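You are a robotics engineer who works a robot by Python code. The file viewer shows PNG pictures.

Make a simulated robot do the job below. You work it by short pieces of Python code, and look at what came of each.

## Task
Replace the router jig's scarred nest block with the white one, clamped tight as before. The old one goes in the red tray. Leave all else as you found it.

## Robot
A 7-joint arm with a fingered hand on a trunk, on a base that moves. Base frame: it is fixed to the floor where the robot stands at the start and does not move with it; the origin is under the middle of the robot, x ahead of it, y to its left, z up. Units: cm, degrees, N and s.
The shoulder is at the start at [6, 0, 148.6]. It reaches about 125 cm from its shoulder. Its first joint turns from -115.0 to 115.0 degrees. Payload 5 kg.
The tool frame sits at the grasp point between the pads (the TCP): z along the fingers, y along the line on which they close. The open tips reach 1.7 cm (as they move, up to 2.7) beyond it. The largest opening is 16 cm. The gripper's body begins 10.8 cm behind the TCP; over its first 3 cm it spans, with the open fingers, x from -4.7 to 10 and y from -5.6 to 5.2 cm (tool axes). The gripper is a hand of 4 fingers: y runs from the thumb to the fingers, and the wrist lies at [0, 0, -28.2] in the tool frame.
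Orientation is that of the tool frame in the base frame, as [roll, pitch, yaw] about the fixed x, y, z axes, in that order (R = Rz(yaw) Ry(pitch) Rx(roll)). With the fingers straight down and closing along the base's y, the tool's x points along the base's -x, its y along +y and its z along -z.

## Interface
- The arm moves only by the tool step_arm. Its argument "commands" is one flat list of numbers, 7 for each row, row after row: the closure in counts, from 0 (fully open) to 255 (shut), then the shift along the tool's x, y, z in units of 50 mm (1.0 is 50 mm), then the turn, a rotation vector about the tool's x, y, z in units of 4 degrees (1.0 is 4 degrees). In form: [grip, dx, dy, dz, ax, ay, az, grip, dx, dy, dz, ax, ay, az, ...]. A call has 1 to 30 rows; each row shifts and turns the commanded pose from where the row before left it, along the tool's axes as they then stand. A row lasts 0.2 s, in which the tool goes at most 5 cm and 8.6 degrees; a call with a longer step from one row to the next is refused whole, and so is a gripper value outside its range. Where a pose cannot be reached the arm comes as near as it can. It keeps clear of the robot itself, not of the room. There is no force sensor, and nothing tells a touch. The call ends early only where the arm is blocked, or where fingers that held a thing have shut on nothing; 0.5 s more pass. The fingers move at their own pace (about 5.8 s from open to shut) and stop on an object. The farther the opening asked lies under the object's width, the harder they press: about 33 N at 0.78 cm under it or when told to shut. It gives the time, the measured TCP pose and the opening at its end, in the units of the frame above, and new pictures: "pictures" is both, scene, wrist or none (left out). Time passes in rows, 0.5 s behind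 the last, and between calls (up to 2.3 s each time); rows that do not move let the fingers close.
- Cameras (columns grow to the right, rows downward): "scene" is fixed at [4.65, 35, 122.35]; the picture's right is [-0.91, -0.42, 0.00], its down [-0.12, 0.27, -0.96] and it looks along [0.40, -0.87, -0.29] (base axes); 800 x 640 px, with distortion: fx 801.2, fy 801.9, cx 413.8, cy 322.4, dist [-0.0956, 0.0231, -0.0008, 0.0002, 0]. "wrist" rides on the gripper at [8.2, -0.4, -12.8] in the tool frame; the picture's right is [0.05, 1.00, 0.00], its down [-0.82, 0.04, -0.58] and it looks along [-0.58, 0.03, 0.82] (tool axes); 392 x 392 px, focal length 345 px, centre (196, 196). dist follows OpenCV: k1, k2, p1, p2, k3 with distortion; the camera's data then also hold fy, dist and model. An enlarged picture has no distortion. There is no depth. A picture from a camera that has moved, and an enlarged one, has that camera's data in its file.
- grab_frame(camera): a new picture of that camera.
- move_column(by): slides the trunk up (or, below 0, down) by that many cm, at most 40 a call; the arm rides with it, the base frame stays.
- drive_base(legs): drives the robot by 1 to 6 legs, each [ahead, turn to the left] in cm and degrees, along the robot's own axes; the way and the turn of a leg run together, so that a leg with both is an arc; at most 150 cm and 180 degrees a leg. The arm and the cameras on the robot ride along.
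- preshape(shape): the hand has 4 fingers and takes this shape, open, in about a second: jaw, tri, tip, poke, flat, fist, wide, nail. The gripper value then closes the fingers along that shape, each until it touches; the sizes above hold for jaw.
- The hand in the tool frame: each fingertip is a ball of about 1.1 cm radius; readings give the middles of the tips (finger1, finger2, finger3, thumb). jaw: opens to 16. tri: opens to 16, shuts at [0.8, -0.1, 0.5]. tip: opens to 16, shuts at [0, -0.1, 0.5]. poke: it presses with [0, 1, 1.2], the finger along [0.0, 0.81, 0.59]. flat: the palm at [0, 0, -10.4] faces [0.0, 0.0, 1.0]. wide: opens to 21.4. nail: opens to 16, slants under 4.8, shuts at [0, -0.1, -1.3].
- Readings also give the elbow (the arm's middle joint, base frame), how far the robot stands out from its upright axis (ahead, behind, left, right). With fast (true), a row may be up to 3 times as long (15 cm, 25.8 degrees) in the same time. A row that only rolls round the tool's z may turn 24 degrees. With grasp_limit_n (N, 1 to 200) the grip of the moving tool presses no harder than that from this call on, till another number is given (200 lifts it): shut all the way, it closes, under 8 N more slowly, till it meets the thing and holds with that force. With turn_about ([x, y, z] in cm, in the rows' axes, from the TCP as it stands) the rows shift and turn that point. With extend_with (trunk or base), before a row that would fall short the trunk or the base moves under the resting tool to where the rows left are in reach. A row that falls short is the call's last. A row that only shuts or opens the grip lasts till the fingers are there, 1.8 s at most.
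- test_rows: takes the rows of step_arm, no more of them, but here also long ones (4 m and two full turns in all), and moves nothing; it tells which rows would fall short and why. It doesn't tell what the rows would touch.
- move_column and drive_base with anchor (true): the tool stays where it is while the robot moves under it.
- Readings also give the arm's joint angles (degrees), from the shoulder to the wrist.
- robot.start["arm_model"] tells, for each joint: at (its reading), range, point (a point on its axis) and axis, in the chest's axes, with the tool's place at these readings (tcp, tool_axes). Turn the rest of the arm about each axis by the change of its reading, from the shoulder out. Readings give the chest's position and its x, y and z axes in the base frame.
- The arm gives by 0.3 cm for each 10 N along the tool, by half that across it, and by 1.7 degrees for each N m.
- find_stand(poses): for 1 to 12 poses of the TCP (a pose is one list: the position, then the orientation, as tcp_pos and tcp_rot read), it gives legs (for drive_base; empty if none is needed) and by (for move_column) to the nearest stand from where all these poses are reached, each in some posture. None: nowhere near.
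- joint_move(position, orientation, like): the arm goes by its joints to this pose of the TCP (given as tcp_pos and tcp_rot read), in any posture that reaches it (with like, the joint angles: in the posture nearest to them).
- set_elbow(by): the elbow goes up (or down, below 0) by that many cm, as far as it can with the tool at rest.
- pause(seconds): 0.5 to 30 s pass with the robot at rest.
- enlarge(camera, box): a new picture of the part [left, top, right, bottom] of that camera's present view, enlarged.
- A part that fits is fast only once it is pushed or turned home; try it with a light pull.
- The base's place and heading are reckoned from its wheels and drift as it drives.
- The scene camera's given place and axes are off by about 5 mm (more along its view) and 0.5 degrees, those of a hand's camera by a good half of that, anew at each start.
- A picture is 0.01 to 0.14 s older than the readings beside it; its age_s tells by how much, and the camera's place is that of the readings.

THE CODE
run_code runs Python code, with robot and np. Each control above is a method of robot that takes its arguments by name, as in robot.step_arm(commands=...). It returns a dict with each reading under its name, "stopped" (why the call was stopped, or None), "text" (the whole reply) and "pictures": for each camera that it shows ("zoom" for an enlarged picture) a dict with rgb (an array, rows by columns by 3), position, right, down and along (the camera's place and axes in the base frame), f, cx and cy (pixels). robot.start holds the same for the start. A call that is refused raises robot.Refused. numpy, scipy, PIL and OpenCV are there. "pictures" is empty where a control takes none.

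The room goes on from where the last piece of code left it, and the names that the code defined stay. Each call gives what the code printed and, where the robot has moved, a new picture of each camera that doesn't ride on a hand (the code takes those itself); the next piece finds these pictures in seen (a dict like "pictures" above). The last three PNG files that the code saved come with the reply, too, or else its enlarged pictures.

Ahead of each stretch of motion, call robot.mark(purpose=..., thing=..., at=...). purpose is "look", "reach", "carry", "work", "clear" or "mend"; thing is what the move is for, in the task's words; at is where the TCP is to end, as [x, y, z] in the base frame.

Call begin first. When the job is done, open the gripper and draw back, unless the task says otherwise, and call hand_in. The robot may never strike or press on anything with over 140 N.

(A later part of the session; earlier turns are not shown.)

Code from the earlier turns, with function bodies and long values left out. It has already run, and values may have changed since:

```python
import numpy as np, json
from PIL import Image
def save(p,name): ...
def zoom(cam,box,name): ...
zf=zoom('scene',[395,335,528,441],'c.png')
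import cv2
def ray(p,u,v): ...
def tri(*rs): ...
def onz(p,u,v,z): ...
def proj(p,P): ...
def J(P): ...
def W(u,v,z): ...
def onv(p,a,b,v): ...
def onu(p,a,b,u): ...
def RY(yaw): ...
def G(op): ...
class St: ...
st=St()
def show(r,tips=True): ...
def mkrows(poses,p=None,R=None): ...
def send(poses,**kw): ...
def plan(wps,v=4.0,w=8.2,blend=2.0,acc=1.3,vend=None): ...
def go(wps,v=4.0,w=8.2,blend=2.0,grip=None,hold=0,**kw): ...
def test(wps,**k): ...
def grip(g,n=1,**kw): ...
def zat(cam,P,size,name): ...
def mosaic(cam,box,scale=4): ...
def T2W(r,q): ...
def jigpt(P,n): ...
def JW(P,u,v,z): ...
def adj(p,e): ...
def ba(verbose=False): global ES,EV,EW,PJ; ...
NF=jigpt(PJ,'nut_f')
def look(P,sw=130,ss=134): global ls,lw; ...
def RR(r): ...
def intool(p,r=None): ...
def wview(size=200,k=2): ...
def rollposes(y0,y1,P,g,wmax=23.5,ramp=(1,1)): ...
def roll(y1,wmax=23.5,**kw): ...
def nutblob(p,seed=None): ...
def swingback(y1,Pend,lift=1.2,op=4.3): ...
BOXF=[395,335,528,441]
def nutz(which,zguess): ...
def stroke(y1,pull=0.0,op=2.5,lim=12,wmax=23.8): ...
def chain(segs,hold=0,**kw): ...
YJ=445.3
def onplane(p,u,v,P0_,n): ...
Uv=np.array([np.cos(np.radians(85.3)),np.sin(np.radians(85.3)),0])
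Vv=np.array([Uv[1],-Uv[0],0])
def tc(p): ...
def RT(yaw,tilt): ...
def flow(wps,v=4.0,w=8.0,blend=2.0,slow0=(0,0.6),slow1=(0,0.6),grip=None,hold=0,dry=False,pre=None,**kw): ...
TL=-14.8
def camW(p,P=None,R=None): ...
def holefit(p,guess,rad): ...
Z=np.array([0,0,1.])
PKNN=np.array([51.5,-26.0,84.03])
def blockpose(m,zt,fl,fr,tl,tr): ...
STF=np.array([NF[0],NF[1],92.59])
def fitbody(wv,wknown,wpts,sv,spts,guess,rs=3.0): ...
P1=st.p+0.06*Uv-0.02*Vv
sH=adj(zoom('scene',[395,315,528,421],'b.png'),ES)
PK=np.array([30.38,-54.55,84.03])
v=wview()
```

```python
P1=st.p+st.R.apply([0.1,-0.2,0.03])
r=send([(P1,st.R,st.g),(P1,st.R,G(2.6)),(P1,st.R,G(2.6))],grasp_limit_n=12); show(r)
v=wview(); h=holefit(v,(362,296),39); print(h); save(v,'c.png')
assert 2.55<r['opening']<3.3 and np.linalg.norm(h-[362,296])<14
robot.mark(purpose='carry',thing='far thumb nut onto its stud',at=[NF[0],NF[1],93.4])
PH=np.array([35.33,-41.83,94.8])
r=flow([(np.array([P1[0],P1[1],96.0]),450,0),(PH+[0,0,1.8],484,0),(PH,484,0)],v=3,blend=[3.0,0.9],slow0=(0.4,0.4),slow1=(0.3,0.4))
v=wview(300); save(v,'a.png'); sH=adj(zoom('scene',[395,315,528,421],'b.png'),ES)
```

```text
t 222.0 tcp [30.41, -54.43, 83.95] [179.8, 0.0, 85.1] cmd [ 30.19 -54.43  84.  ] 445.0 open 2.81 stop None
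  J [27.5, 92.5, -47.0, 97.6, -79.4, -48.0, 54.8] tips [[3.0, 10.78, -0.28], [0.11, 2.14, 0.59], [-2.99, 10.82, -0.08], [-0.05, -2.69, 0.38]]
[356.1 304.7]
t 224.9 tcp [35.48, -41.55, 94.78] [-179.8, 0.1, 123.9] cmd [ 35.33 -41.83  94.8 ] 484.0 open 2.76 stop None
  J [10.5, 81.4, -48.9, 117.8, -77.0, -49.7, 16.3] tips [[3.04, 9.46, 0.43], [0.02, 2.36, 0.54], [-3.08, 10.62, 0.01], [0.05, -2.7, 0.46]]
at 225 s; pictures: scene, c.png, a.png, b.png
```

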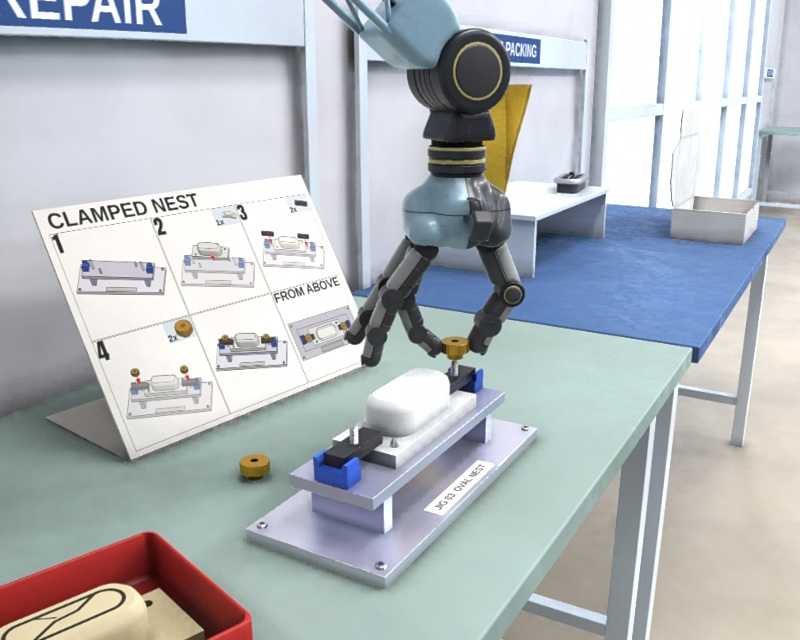

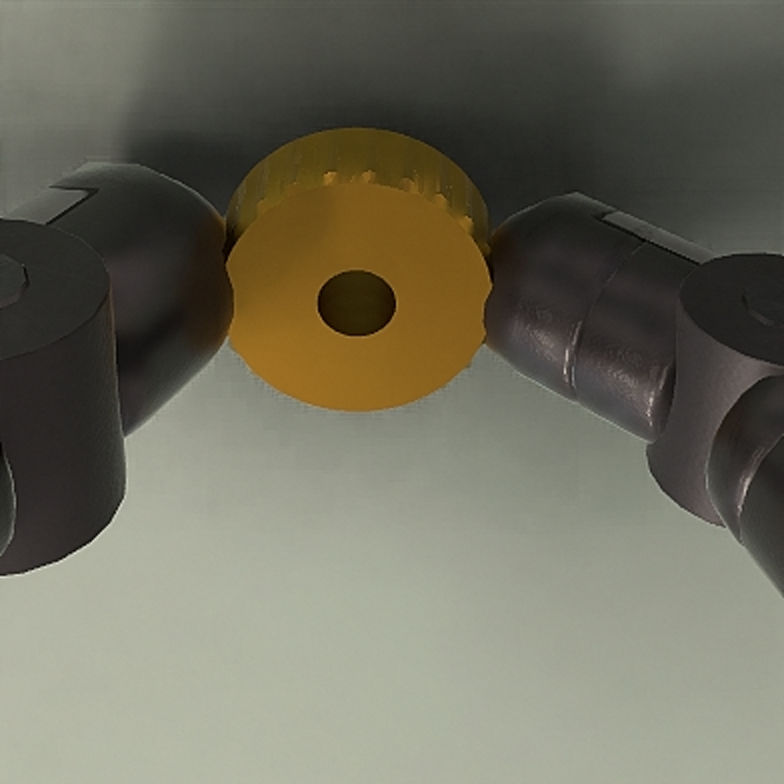

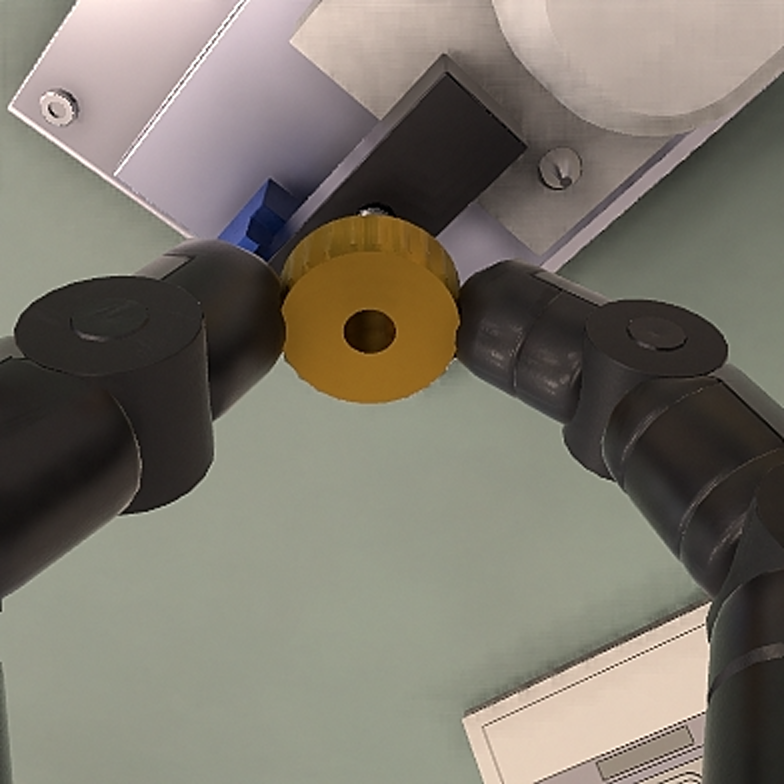

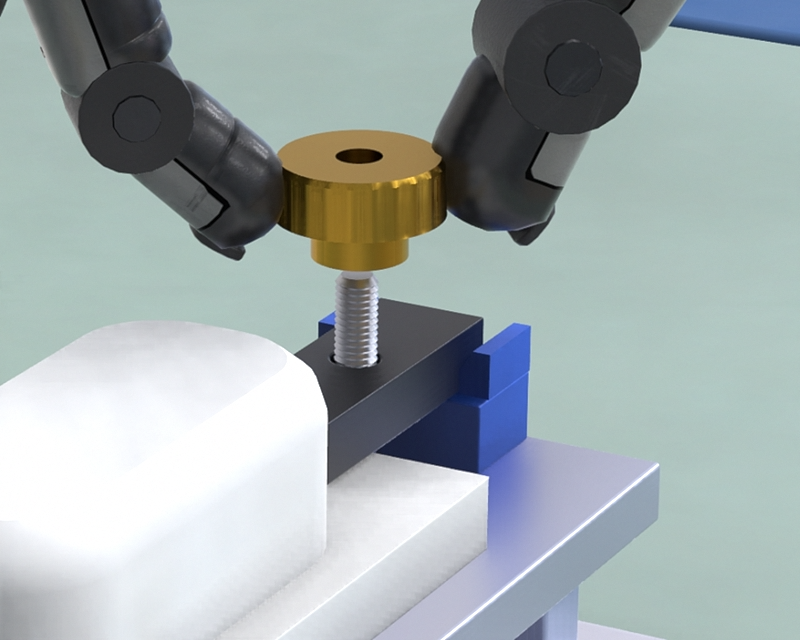

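```python
hw=holefit(v,(369,331),26); hs=holefit(sH,(359,156),23); print(hw,hs)
x=fitbody(v,[(jigpt(PJ,'screw_ff'),(57,108)),(jigpt(PJ,'base_ff'),(8,107)),(jigpt(PJ,'plate_ff'),(115,174)),(jigpt(PJ,'flange_ff'),(290,42)),(jigpt(PJ,'flange_fb'),(535,254)),(jigpt(PJ,'pin_f'),(565,182))],
 [((0,0,1.93),hw)],sH,[((0,0,1.93),hs),((0,0,0),(360,254))],STF,rs=1.0)
print(holefit(zf,(357,138),23)-proj(adj(zf,ES),NF))
```

```text
[369.72 332.56] [359.36 156.33]
offset U,V,Z 0.039 -0.065 0.434 rot about U,-V,Z [0.53 0.53 0.  ] tcp corr [-0.06 -0.09  0.06] 
res [ 1.2  0.4 -0.1  0.4 -0.7  0.4 -0.3 -1.4  1.2 -0.2 -0.7  1.  -0.5 -0.2
  0.1 -0.7 -0.6  0.6  0.5  0.5  0.  -0.6 -0.9  0.6 -0.8 -0.8 -0.7]
[0.72 0.72]
at 225 s; pictures: none, as the robot has not moved
```

```python
P1=st.p+0.04*Vv-0.04*Uv
r=flow([(P1+[0,0,-0.2],484,0),(P1+[0,0,-1.63],484,0)],v=0.25,blend=0.05,slow0=(0.7,0.2),slow1=(0.3,0.2))
v=wview(); save(v,'a.png'); z,dx,p=nutz('f',0.5); print(z,dx,holefit(v,(362,296),39)); save(p,'b.png')
```

```text
t 226.8 tcp [35.45, -41.71, 93.42] [-179.9, 0.1, 123.8] cmd [ 35.37 -41.87  93.17] 484.0 open 2.8 stop None
  J [11.1, 82.7, -47.8, 116.5, -75.9, -49.2, 16.1] tips [[3.04, 9.46, 0.43], [0.02, 2.36, 0.54], [-3.08, 10.62, 0.01], [0.05, -2.7, 0.46]]
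0.49924151763900676 -0.09374556966855607 [354.71 303.96]
at 227 s; pictures: scene, a.png, b.png
```

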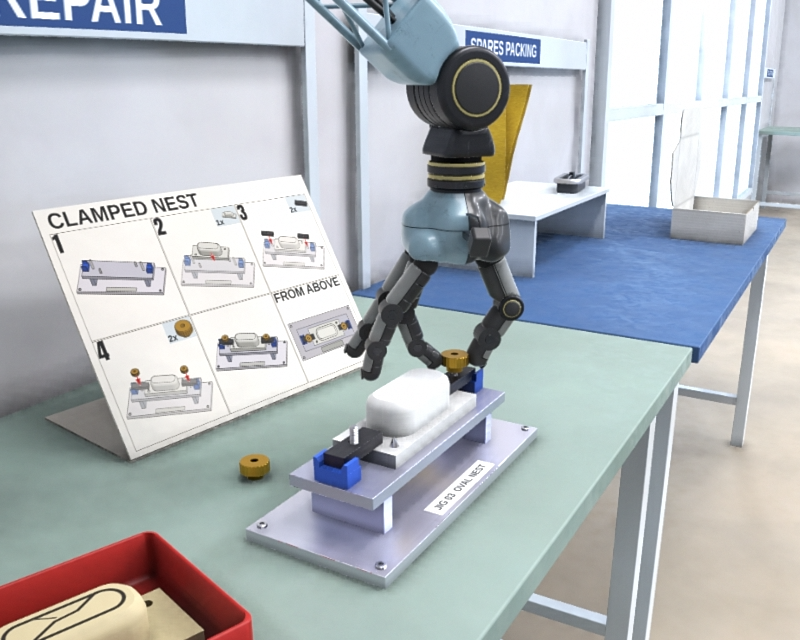

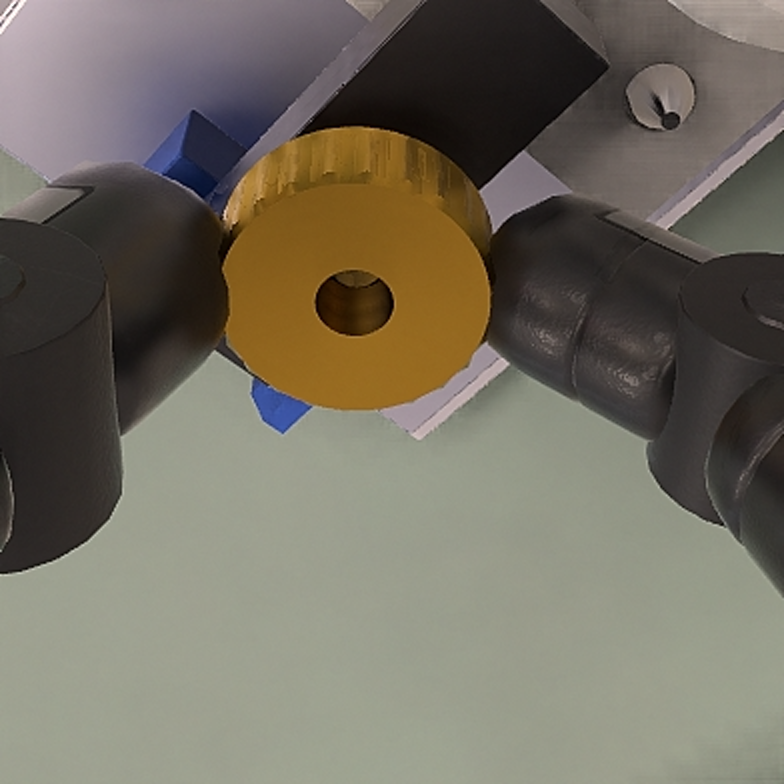

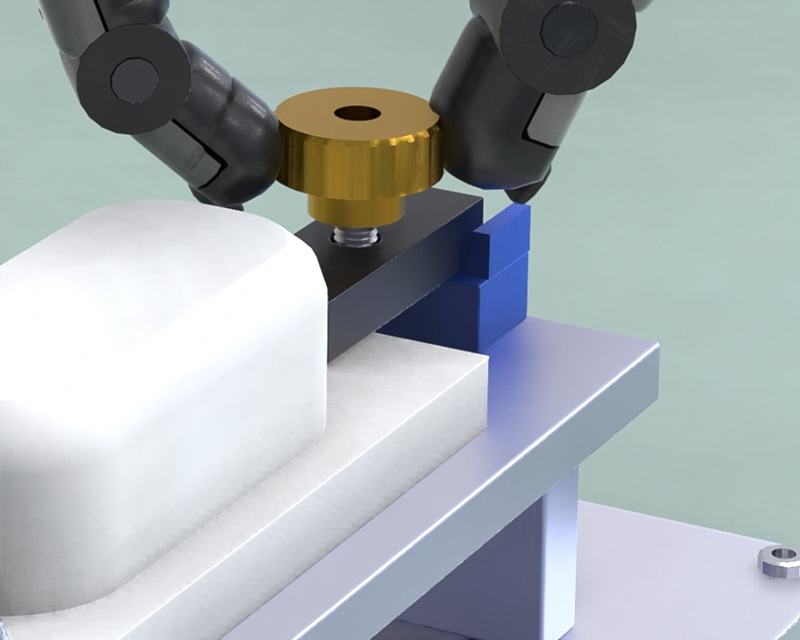

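```python
ps=[(st.p,RY(y),st.g) for y in np.linspace(484,226,19)[1:]]
t=robot.test_rows(commands=sum(mkrows(ps),[]))['text']; print(t)
assert t.startswith('every row')
robot.mark(purpose='work',thing='far thumb nut: screw down',at=[NF[0],NF[1],93.0])
r=stroke(226,0,op=2.6,lim=12,wmax=15); show(r); print(holefit(wview(),(362,296),39))
PF2=np.array([35.40,-41.82,92.84])
r=swingback(484,PF2+Z*0.41,lift=0.95); show(r)
v=wview(); save(v,'a.png'); z,dx,p=nutz('f',0.41); print(z,dx,holefit(v,(362,296),39)); save(p,'b.png')
```

```text
every row is in reach
fingertips at the last pose, as now bent (base frame): [[26.6, -37.3, 92.8], [33.9, -40.2, 92.6], [30.0, -32.2, 93.2], [37.5, -43.6, 92.8]]
t 232.4 tcp [35.5, -41.64, 93.09] [179.9, 0.2, -134.0] cmd [ 35.37 -41.87  93.08] 226 open 2.76 stop None
  J [55.1, 63.2, 0.3, 116.5, -4.7, 0.5, 173.7] tips [[3.04, 9.46, 0.43], [0.05, 2.37, 0.64], [-3.08, 10.62, 0.01], [0.0, -2.58, 0.45]]
[364.48 304.42]
t 237.1 tcp [35.57, -41.67, 93.23] [179.9, 0.0, 124.2] cmd [ 35.4  -41.82  93.25] 484 open 4.43 stop None
  J [68.0, 64.5, 14.3, 116.6, -92.0, 12.8, -3.9] tips [[2.96, 12.45, -1.5], [-0.05, 3.25, 0.58], [-2.98, 12.32, -1.5], [0.05, -3.37, 0.38]]
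0.41250435863840546 -0.09320025487562589 [355.28 297.79]
at 237 s; pictures: scene, a.png, b.png
```

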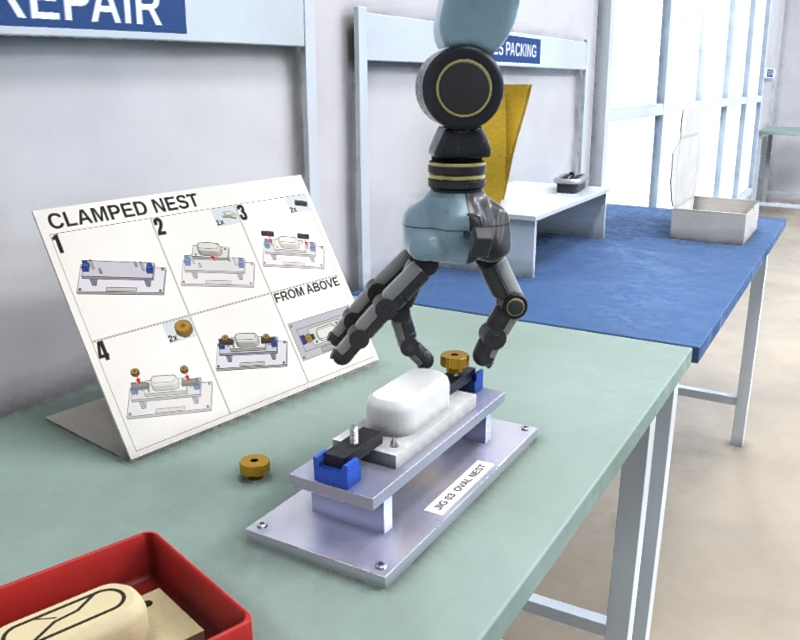

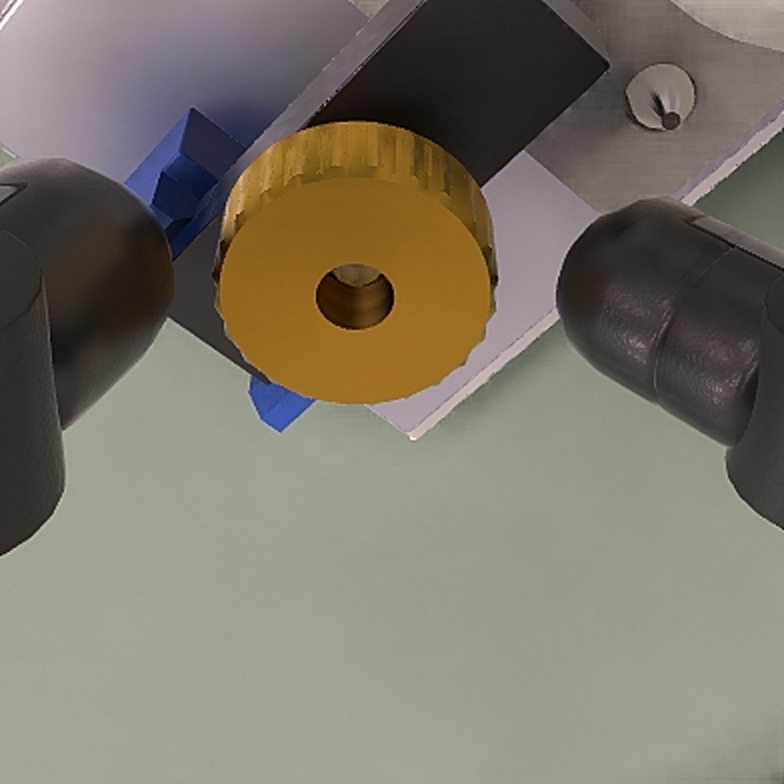

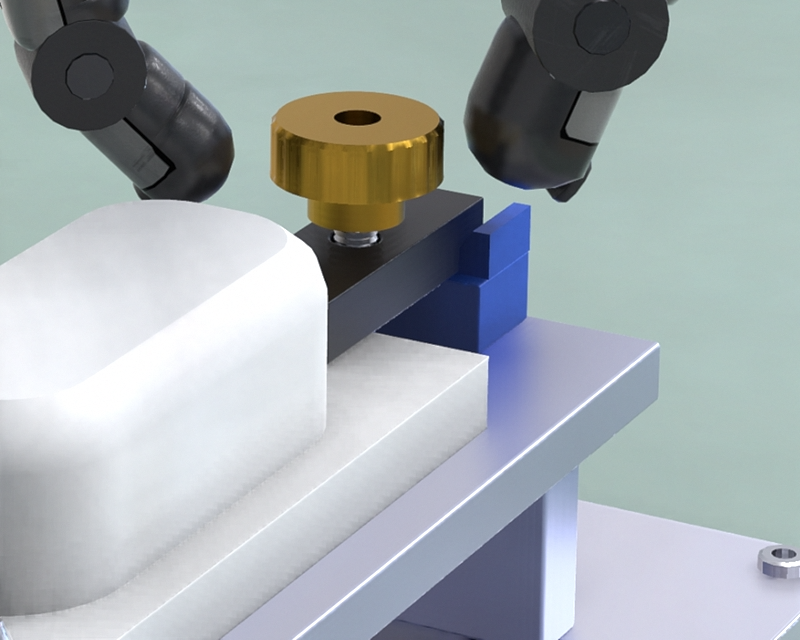

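```python
rise=z; PF2=np.array([35.37,-41.84,92.92])
for i in range(4):
    r=stroke(226,0,op=2.6,lim=12); h1=holefit(wview(),(362,296),39); j=r['joint angles']
    r=swingback(484,PF2+Z*(rise-0.09),lift=1.4-rise); v=wview(); z,dx,p=nutz('f',rise-0.09); h0=holefit(v,(362,296),39); print(i,r['t'],j,r['tcp_pos'],z,dx,h1,h0)
    if z is None or abs(z-rise+0.0896)>0.02 or h0 is None or np.linalg.norm(h0-[363,296])>20: break
    rise=z
save(p,'b.png'); save(v,'a.png')
```

```text
0 246.7 [54.5, 63.2, -0.3, 116.5, 51.3, 0.7, 118.3] [35.63, -41.7, 93.26] 0.3228395731516472 -0.016036130175507424 [370.86 301.84] [351.44 298.94]
1 255.0 [53.9, 63.3, -0.9, 116.5, 59.4, 0.7, 110.5] [35.52, -41.63, 93.08] 0.23498901089251878 -0.062060722898479526 [362.95 294.67] [354.45 299.84]
2 263.5 [53.4, 63.3, -1.4, 116.4, 68.4, 1.3, 101.8] [35.48, -41.91, 93.18] 0.14668736654829756 -0.02474373237458849 [366.77 296.79] [360.73 292.03]
3 271.8 [53.5, 63.5, -1.4, 116.3, 74.3, 1.4, 95.9] [35.48, -41.65, 93.0] 0.05660829257676378 0.003773811255769033 [365.6  292.93] [352.92 294.97]
at 272 s; pictures: scene, b.png, a.png
```

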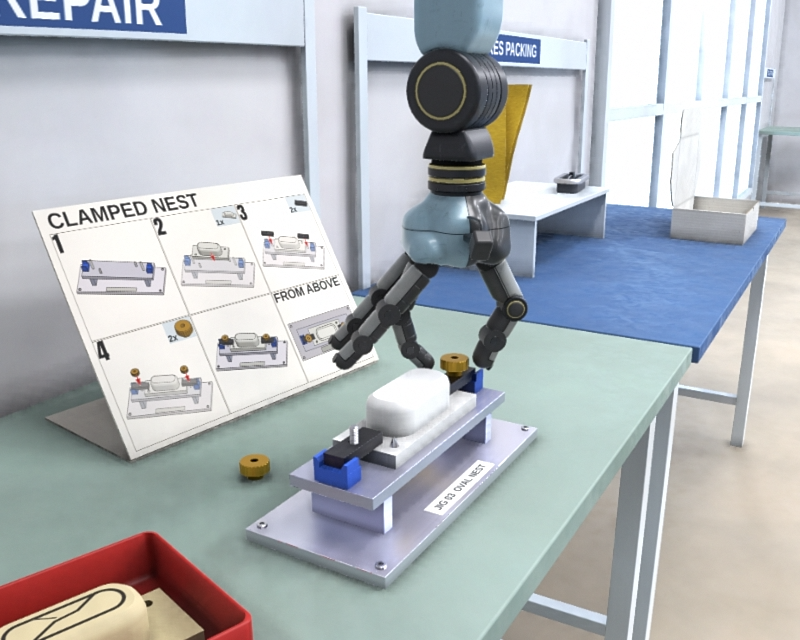

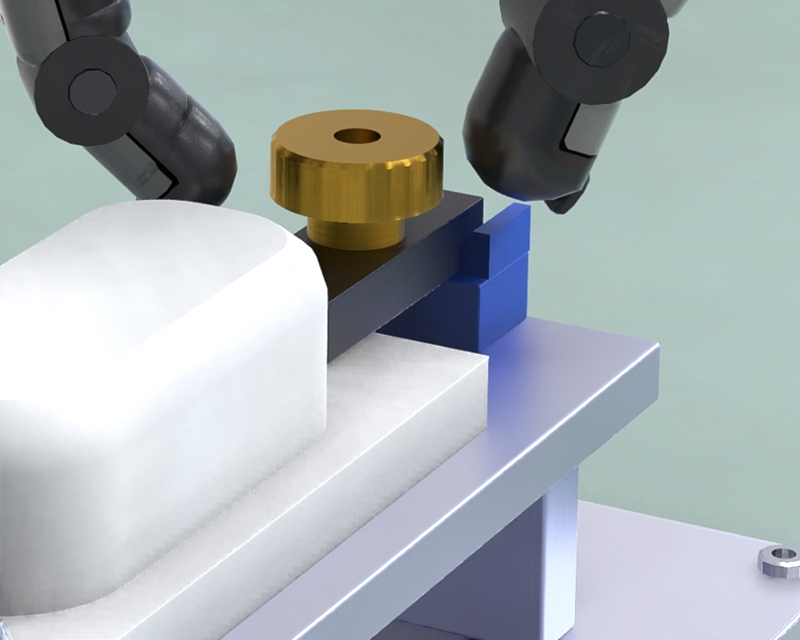

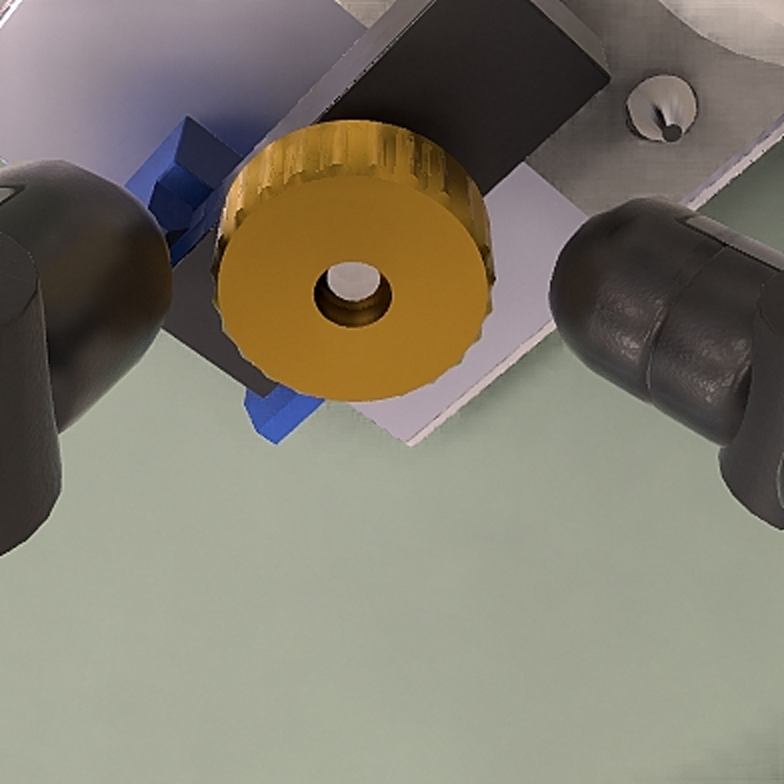

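```python
P1=st.p+st.R.apply([0,-0.07,0])
r=send([(P1,st.R,G(2.0))]*2,grasp_limit_n=33); show(r)
strips=[]
def strip(label):
    v=wview(); h=holefit(v,(362,296),39); p=robot.enlarge(camera='wrist',box=[148,132,232,216])['pictures']['zoom']
    im=cv2.resize(np.asarray(p['rgb']).astype('uint8')[20:170],None,fx=2,fy=2,interpolation=cv2.INTER_CUBIC)
    cv2.putText(im,label,(5,25),cv2.FONT_HERSHEY_SIMPLEX,0.8,(255,0,0),2); cv2.line(im,(385,0),(385,300),(0,255,255),1); strips.append(im); print(label,h,st.last['tcp_rot'],st.last['opening'],st.last['fingertips'][1],st.last['fingertips'][3])
strip('484')
r=stroke(484-150,0,op=2.0,lim=33,wmax=18); strip(str(st.yaw))
r=roll(st.yaw-15,5); strip(str(st.yaw))
Image.fromarray(np.vstack(strips)).save('a.png'); z,dx,p=nutz('f',0); print(z,dx); save(p,'b.png')
```

```text
t 273.3 tcp [35.51, -41.89, 93.01] [179.8, 0.2, 124.2] cmd [ 35.31 -41.88  92.98] 484 open 3.09 stop None
  J [54.9, 63.4, 0.1, 116.4, -52.1, -0.1, -37.0] tips [[3.04, 10.4, 0.15], [0.04, 2.17, 0.46], [-2.94, 10.59, -0.15], [0.02, -2.5, 0.21]]
484 [359.36 286.56] [179.8, 0.2, 124.2] 3.09 [0.04, 2.17, 0.46] [0.02, -2.5, 0.21]
334 [360.58 288.35] [179.9, 0.2, -26.2] 3.07 [0.04, 2.17, 0.46] [0.02, -2.5, 0.21]
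t 277.3 tcp [35.26, -41.67, 92.94] [-179.8, 0.1, -41.0] cmd [ 35.31 -41.88  92.92] 319 open 3.07 stop None
  J [55.0, 63.5, 0.0, 116.4, 31.3, 0.3, 44.7] tips [[2.96, 10.29, 0.22], [0.04, 2.17, 0.46], [-3.01, 9.47, 0.48], [0.02, -2.5, 0.21]]
319 [361.39 289.86] [-179.8, 0.1, -41.0] 3.07 [0.04, 2.17, 0.46] [0.02, -2.5, 0.21]
0.002240443433688662 -0.014944178941959763
at 277 s; pictures: scene, a.png, b.png
```

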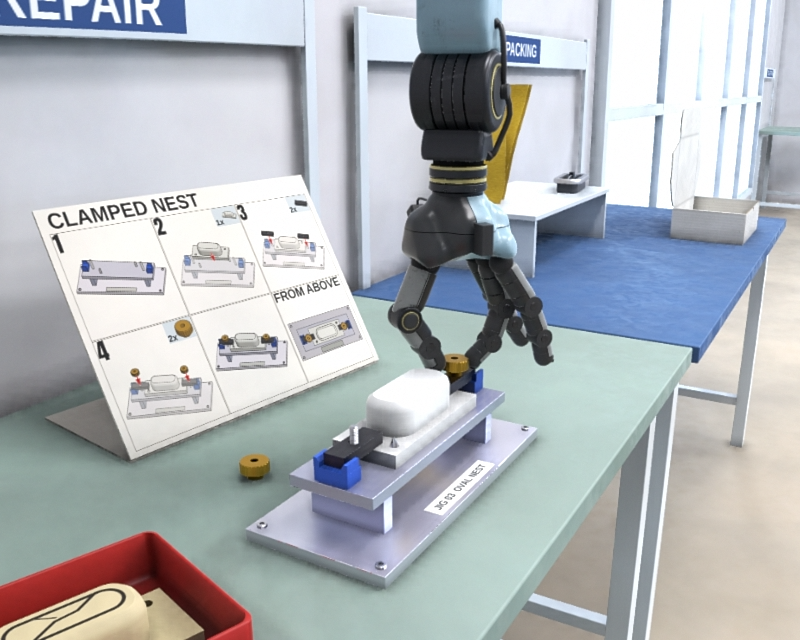

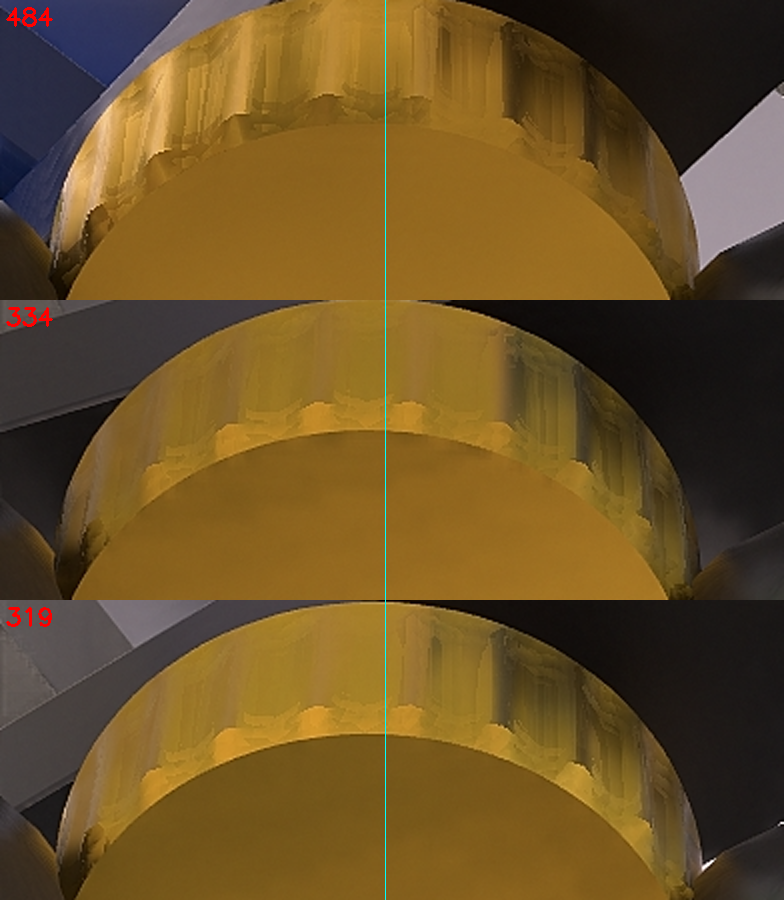

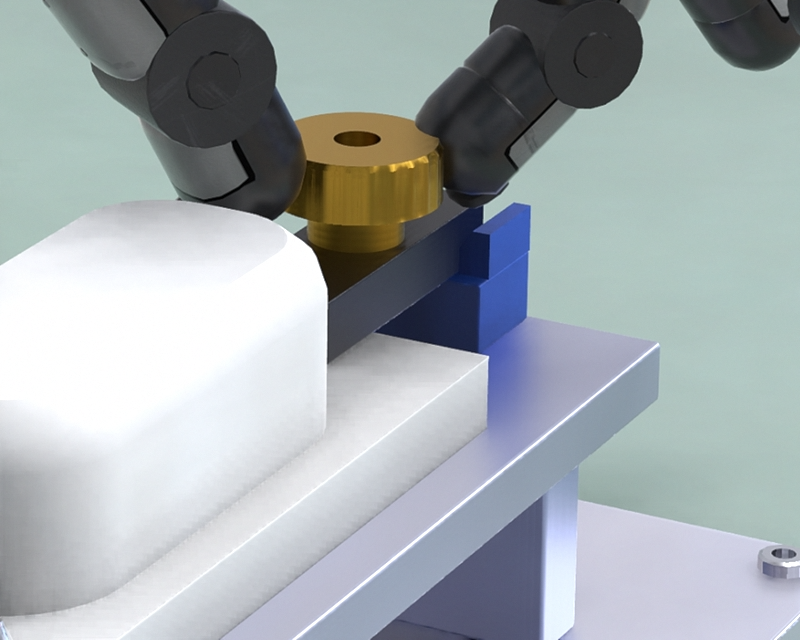

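```python
strips=strips[-1:]
for k in range(2):
    r=roll(st.yaw-8,5); strip(str(st.yaw)); print(nutz('f',0)[:2])
Image.fromarray(np.vstack(strips)).save('a.png'); save(wview(),'b.png')
```

```text
t 278.1 tcp [35.27, -41.65, 92.94] [179.9, 0.2, -48.8] cmd [ 35.31 -41.88  92.92] 311 open 3.06 stop None
  J [54.4, 63.5, -0.5, 116.3, 35.4, 0.5, 48.7] tips [[2.96, 10.29, 0.22], [0.04, 2.17, 0.46], [-3.01, 9.47, 0.48], [0.02, -2.5, 0.21]]
311 [360.95 289.16] [179.9, 0.2, -48.8] 3.06 [0.04, 2.17, 0.46] [0.02, -2.5, 0.21]
(np.float64(-5.252711525052954e-05), np.float64(-0.004643611359711031))
t 278.9 tcp [35.33, -41.65, 92.88] [179.8, 0.3, -57.0] cmd [ 35.31 -41.88  92.92] 303 open 3.02 stop None
  J [54.2, 63.5, -0.6, 116.3, 39.6, 0.6, 52.8] tips [[2.96, 10.29, 0.22], [0.04, 2.17, 0.46], [-3.01, 9.47, 0.48], [-0.01, -2.57, 0.31]]
303 [362.52 290.16] [179.8, 0.3, -57.0] 3.02 [0.04, 2.17, 0.46] [-0.01, -2.57, 0.31]
(np.float64(-0.002646080435950387), np.float64(0.08236345352560193))
at 279 s; pictures: scene, a.png, b.png
```

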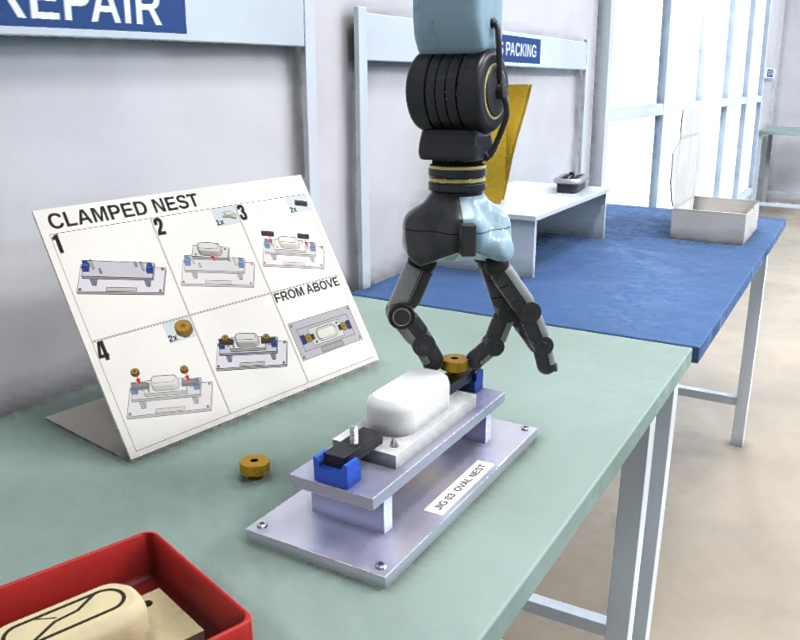

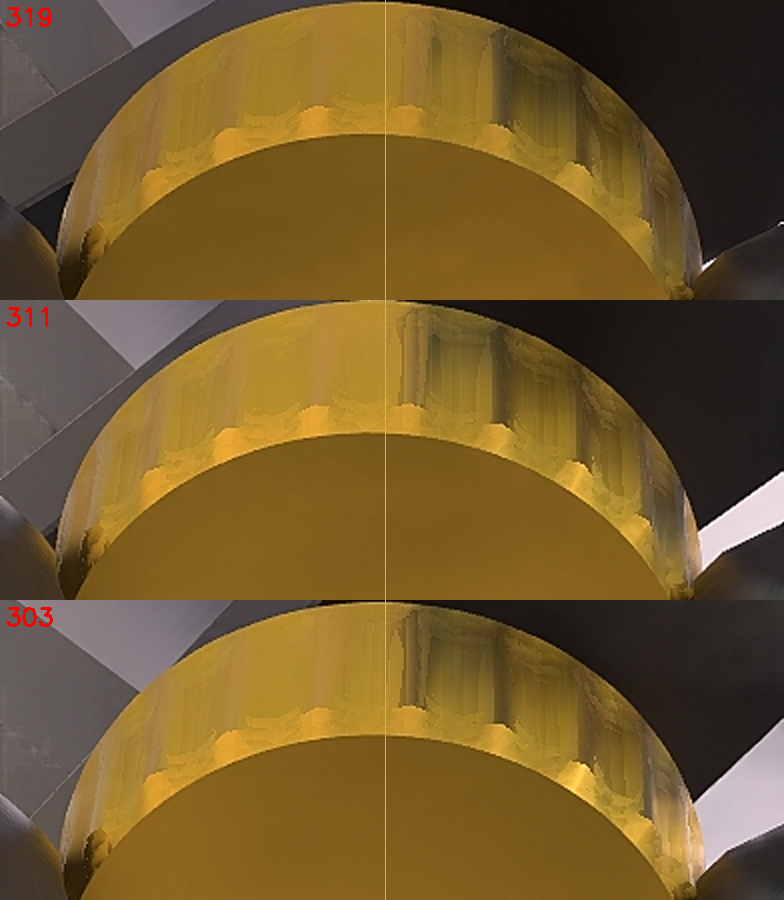

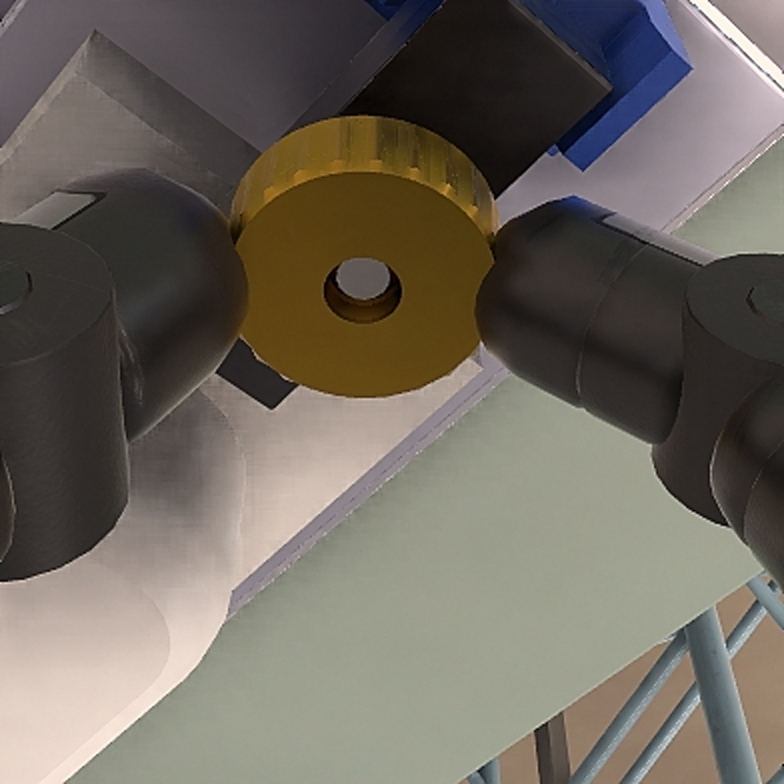

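```python
strips=strips[-1:]
r=roll(st.yaw-12,5); strip(str(st.yaw)); print(nutz('f',0)[:2])
Image.fromarray(np.vstack(strips)).save('a.png'); save(wview(),'b.png')
```

```text
t 280.0 tcp [35.36, -41.63, 92.89] [179.8, 0.1, -69.0] cmd [ 35.31 -41.88  92.92] 291 open 3.03 stop None
  J [54.3, 63.5, -0.4, 116.4, 45.7, 0.2, 58.7] tips [[2.96, 10.29, 0.22], [0.04, 2.17, 0.46], [-3.01, 9.47, 0.48], [-0.01, -2.57, 0.31]]
291 [363.   289.95] [179.8, 0.1, -69.0] 3.03 [0.04, 2.17, 0.46] [-0.01, -2.57, 0.31]
(np.float64(-0.009203983197042867), np.float64(0.07187251878406187))
at 280 s; pictures: scene, a.png, b.png
```

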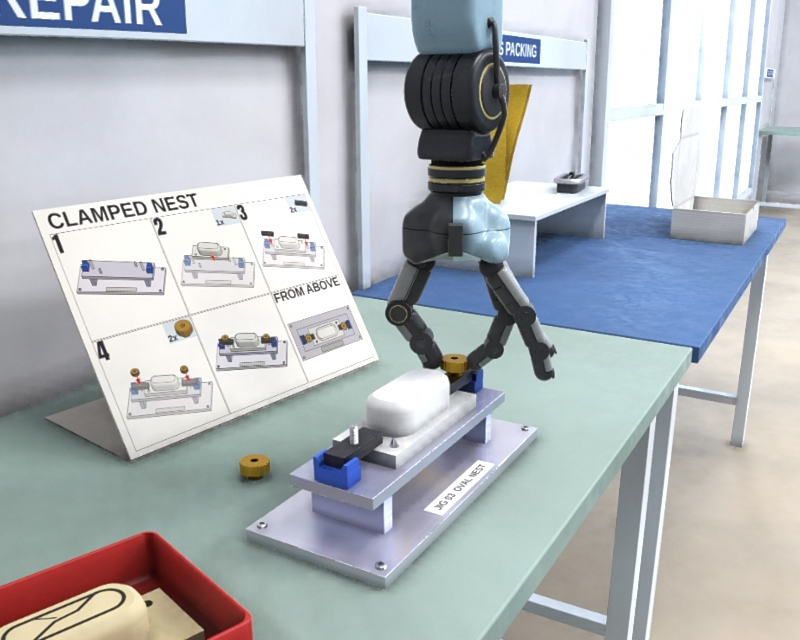

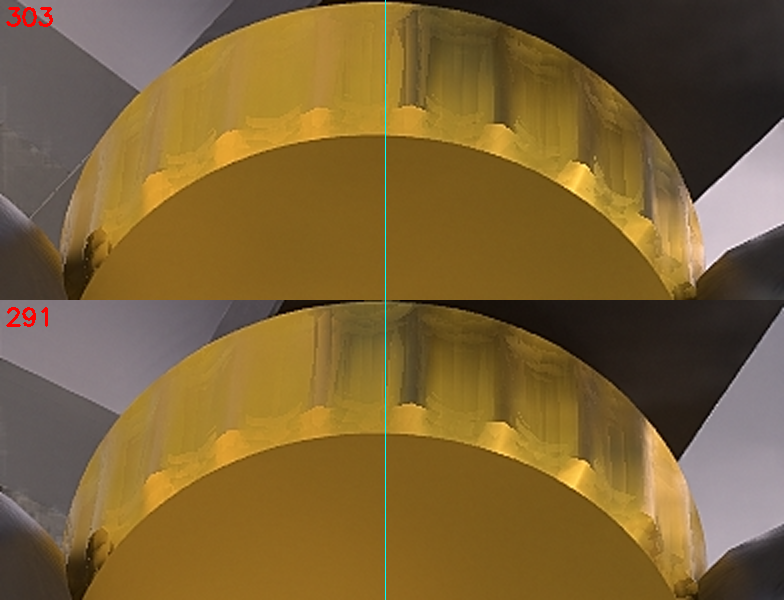

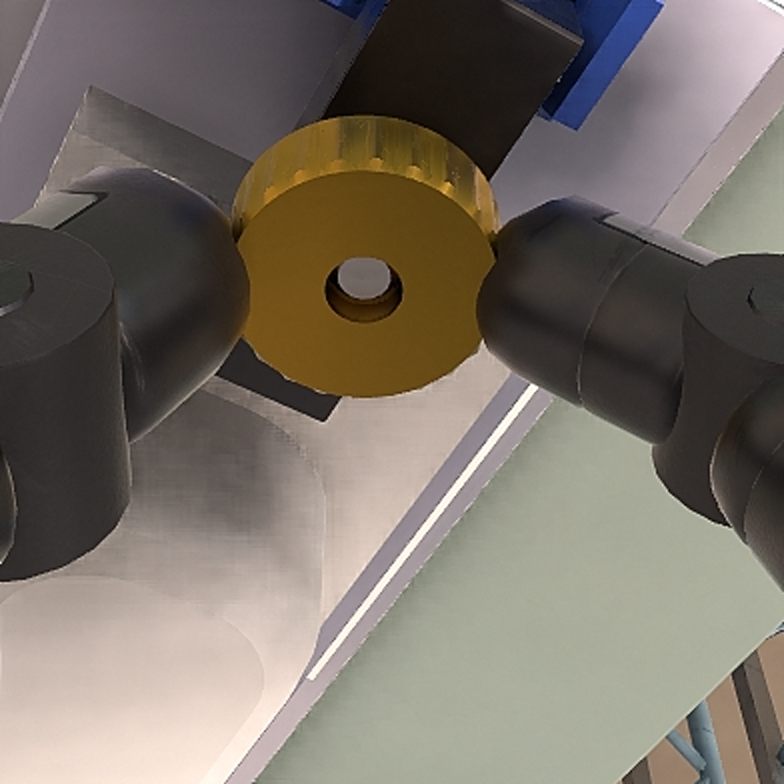

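```python
strips=strips[-1:]
r=roll(st.yaw-26,5); strip(str(st.yaw)); z,dx,p=nutz('f',0); print(z,dx)
Image.fromarray(np.vstack(strips)).save('a.png'); save(wview(),'b.png'); save(p,'c.png')
```

```text
t 281.7 tcp [35.31, -41.76, 92.94] [179.8, 0.0, -94.6] cmd [ 35.31 -41.88  92.92] 265 open 2.95 stop None
  J [53.7, 63.5, -1.1, 116.2, 58.9, 1.0, 71.5] tips [[2.96, 10.29, 0.22], [-0.05, 2.33, 0.52], [-3.01, 9.47, 0.48], [-0.01, -2.57, 0.31]]
265 [365.41 299.73] [179.8, 0.0, -94.6] 2.95 [-0.05, 2.33, 0.52] [-0.01, -2.57, 0.31]
-0.01247788649947035 0.03125511112904178
at 282 s; pictures: scene, a.png, b.png, c.png
```

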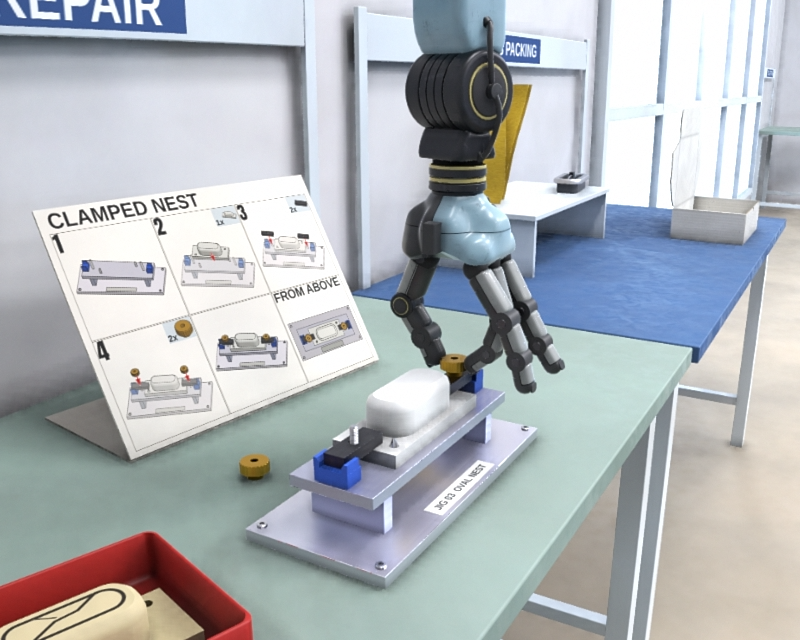

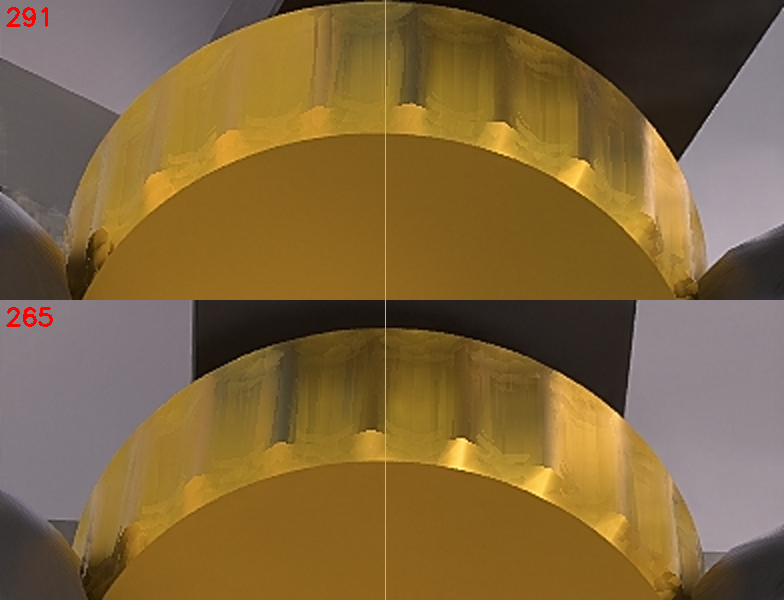

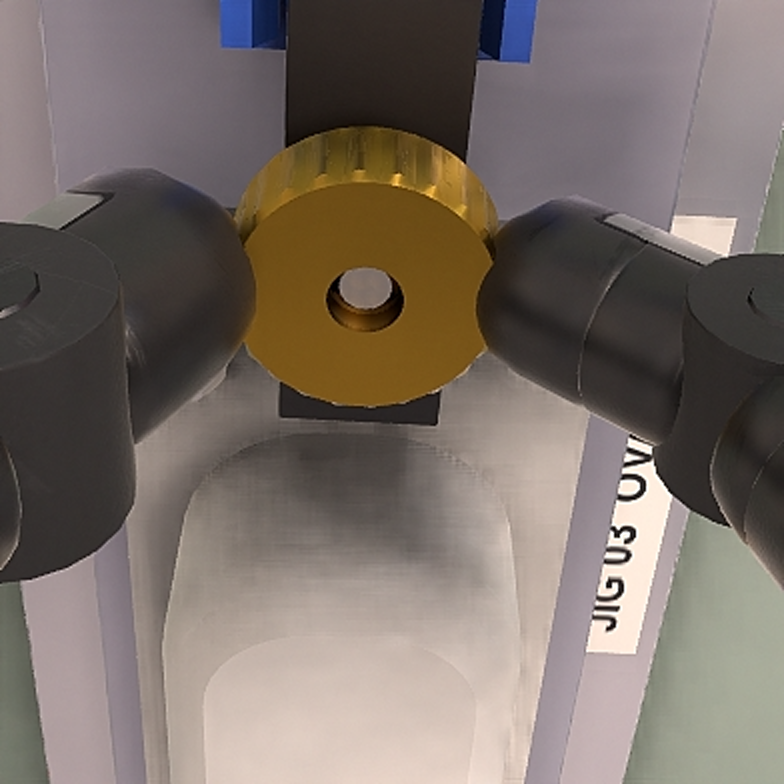

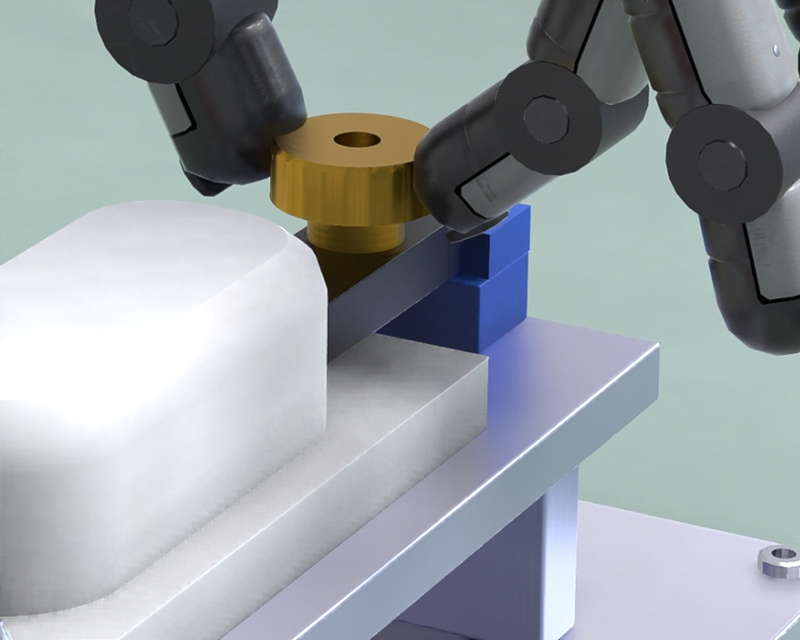

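```python
PK=PKNN+RY(535).apply([-0.08,-0.05,0])
robot.mark(purpose='reach',thing='near thumb nut',at=list(PK))
wps=[(np.array([st.p[0],st.p[1],97.5]),275,0),(np.array([PK[0],PK[1],96.5]),522,0),(PK+[0,0,5],535,0),(PK,535,0)]
flow(wps,dry=True,blend=[1.5,1.5,1])
r=flow(wps,w=8.4,blend=[1.5,1.5,1],slow0=(0.5,0.7),slow1=(0.3,0.4),pre=G(4.4))
v=wview(); print(holefit(v,(362,296),39)); save(v,'a.png'); z,dx,p=nutz('f',0); print(z,dx); save(p,'b.png')
```

```text
every row is in reach
fingertips at the last pose, as now bent (base frame): [[49.7, -15.4, 84.0], [51.9, -23.6, 83.7], [55.6, -16.7, 83.7], [51.5, -28.4, 83.9]]
t 291.6 tcp [51.69, -25.9, 84.27] [-180.0, 0.3, 175.0] cmd [ 51.58 -26.06  84.03] 535.0 open 4.43 stop None
  J [27.0, 73.8, -2.8, 107.5, -60.2, -3.3, -52.6] tips [[2.98, 12.35, -1.41], [-0.03, 3.28, 0.54], [-3.02, 12.37, -1.49], [0.11, -3.45, 0.4]]
[358.37 279.7 ]
-0.009994053354845376 -0.055613900795492555
at 292 s; pictures: scene, a.png, b.png
```

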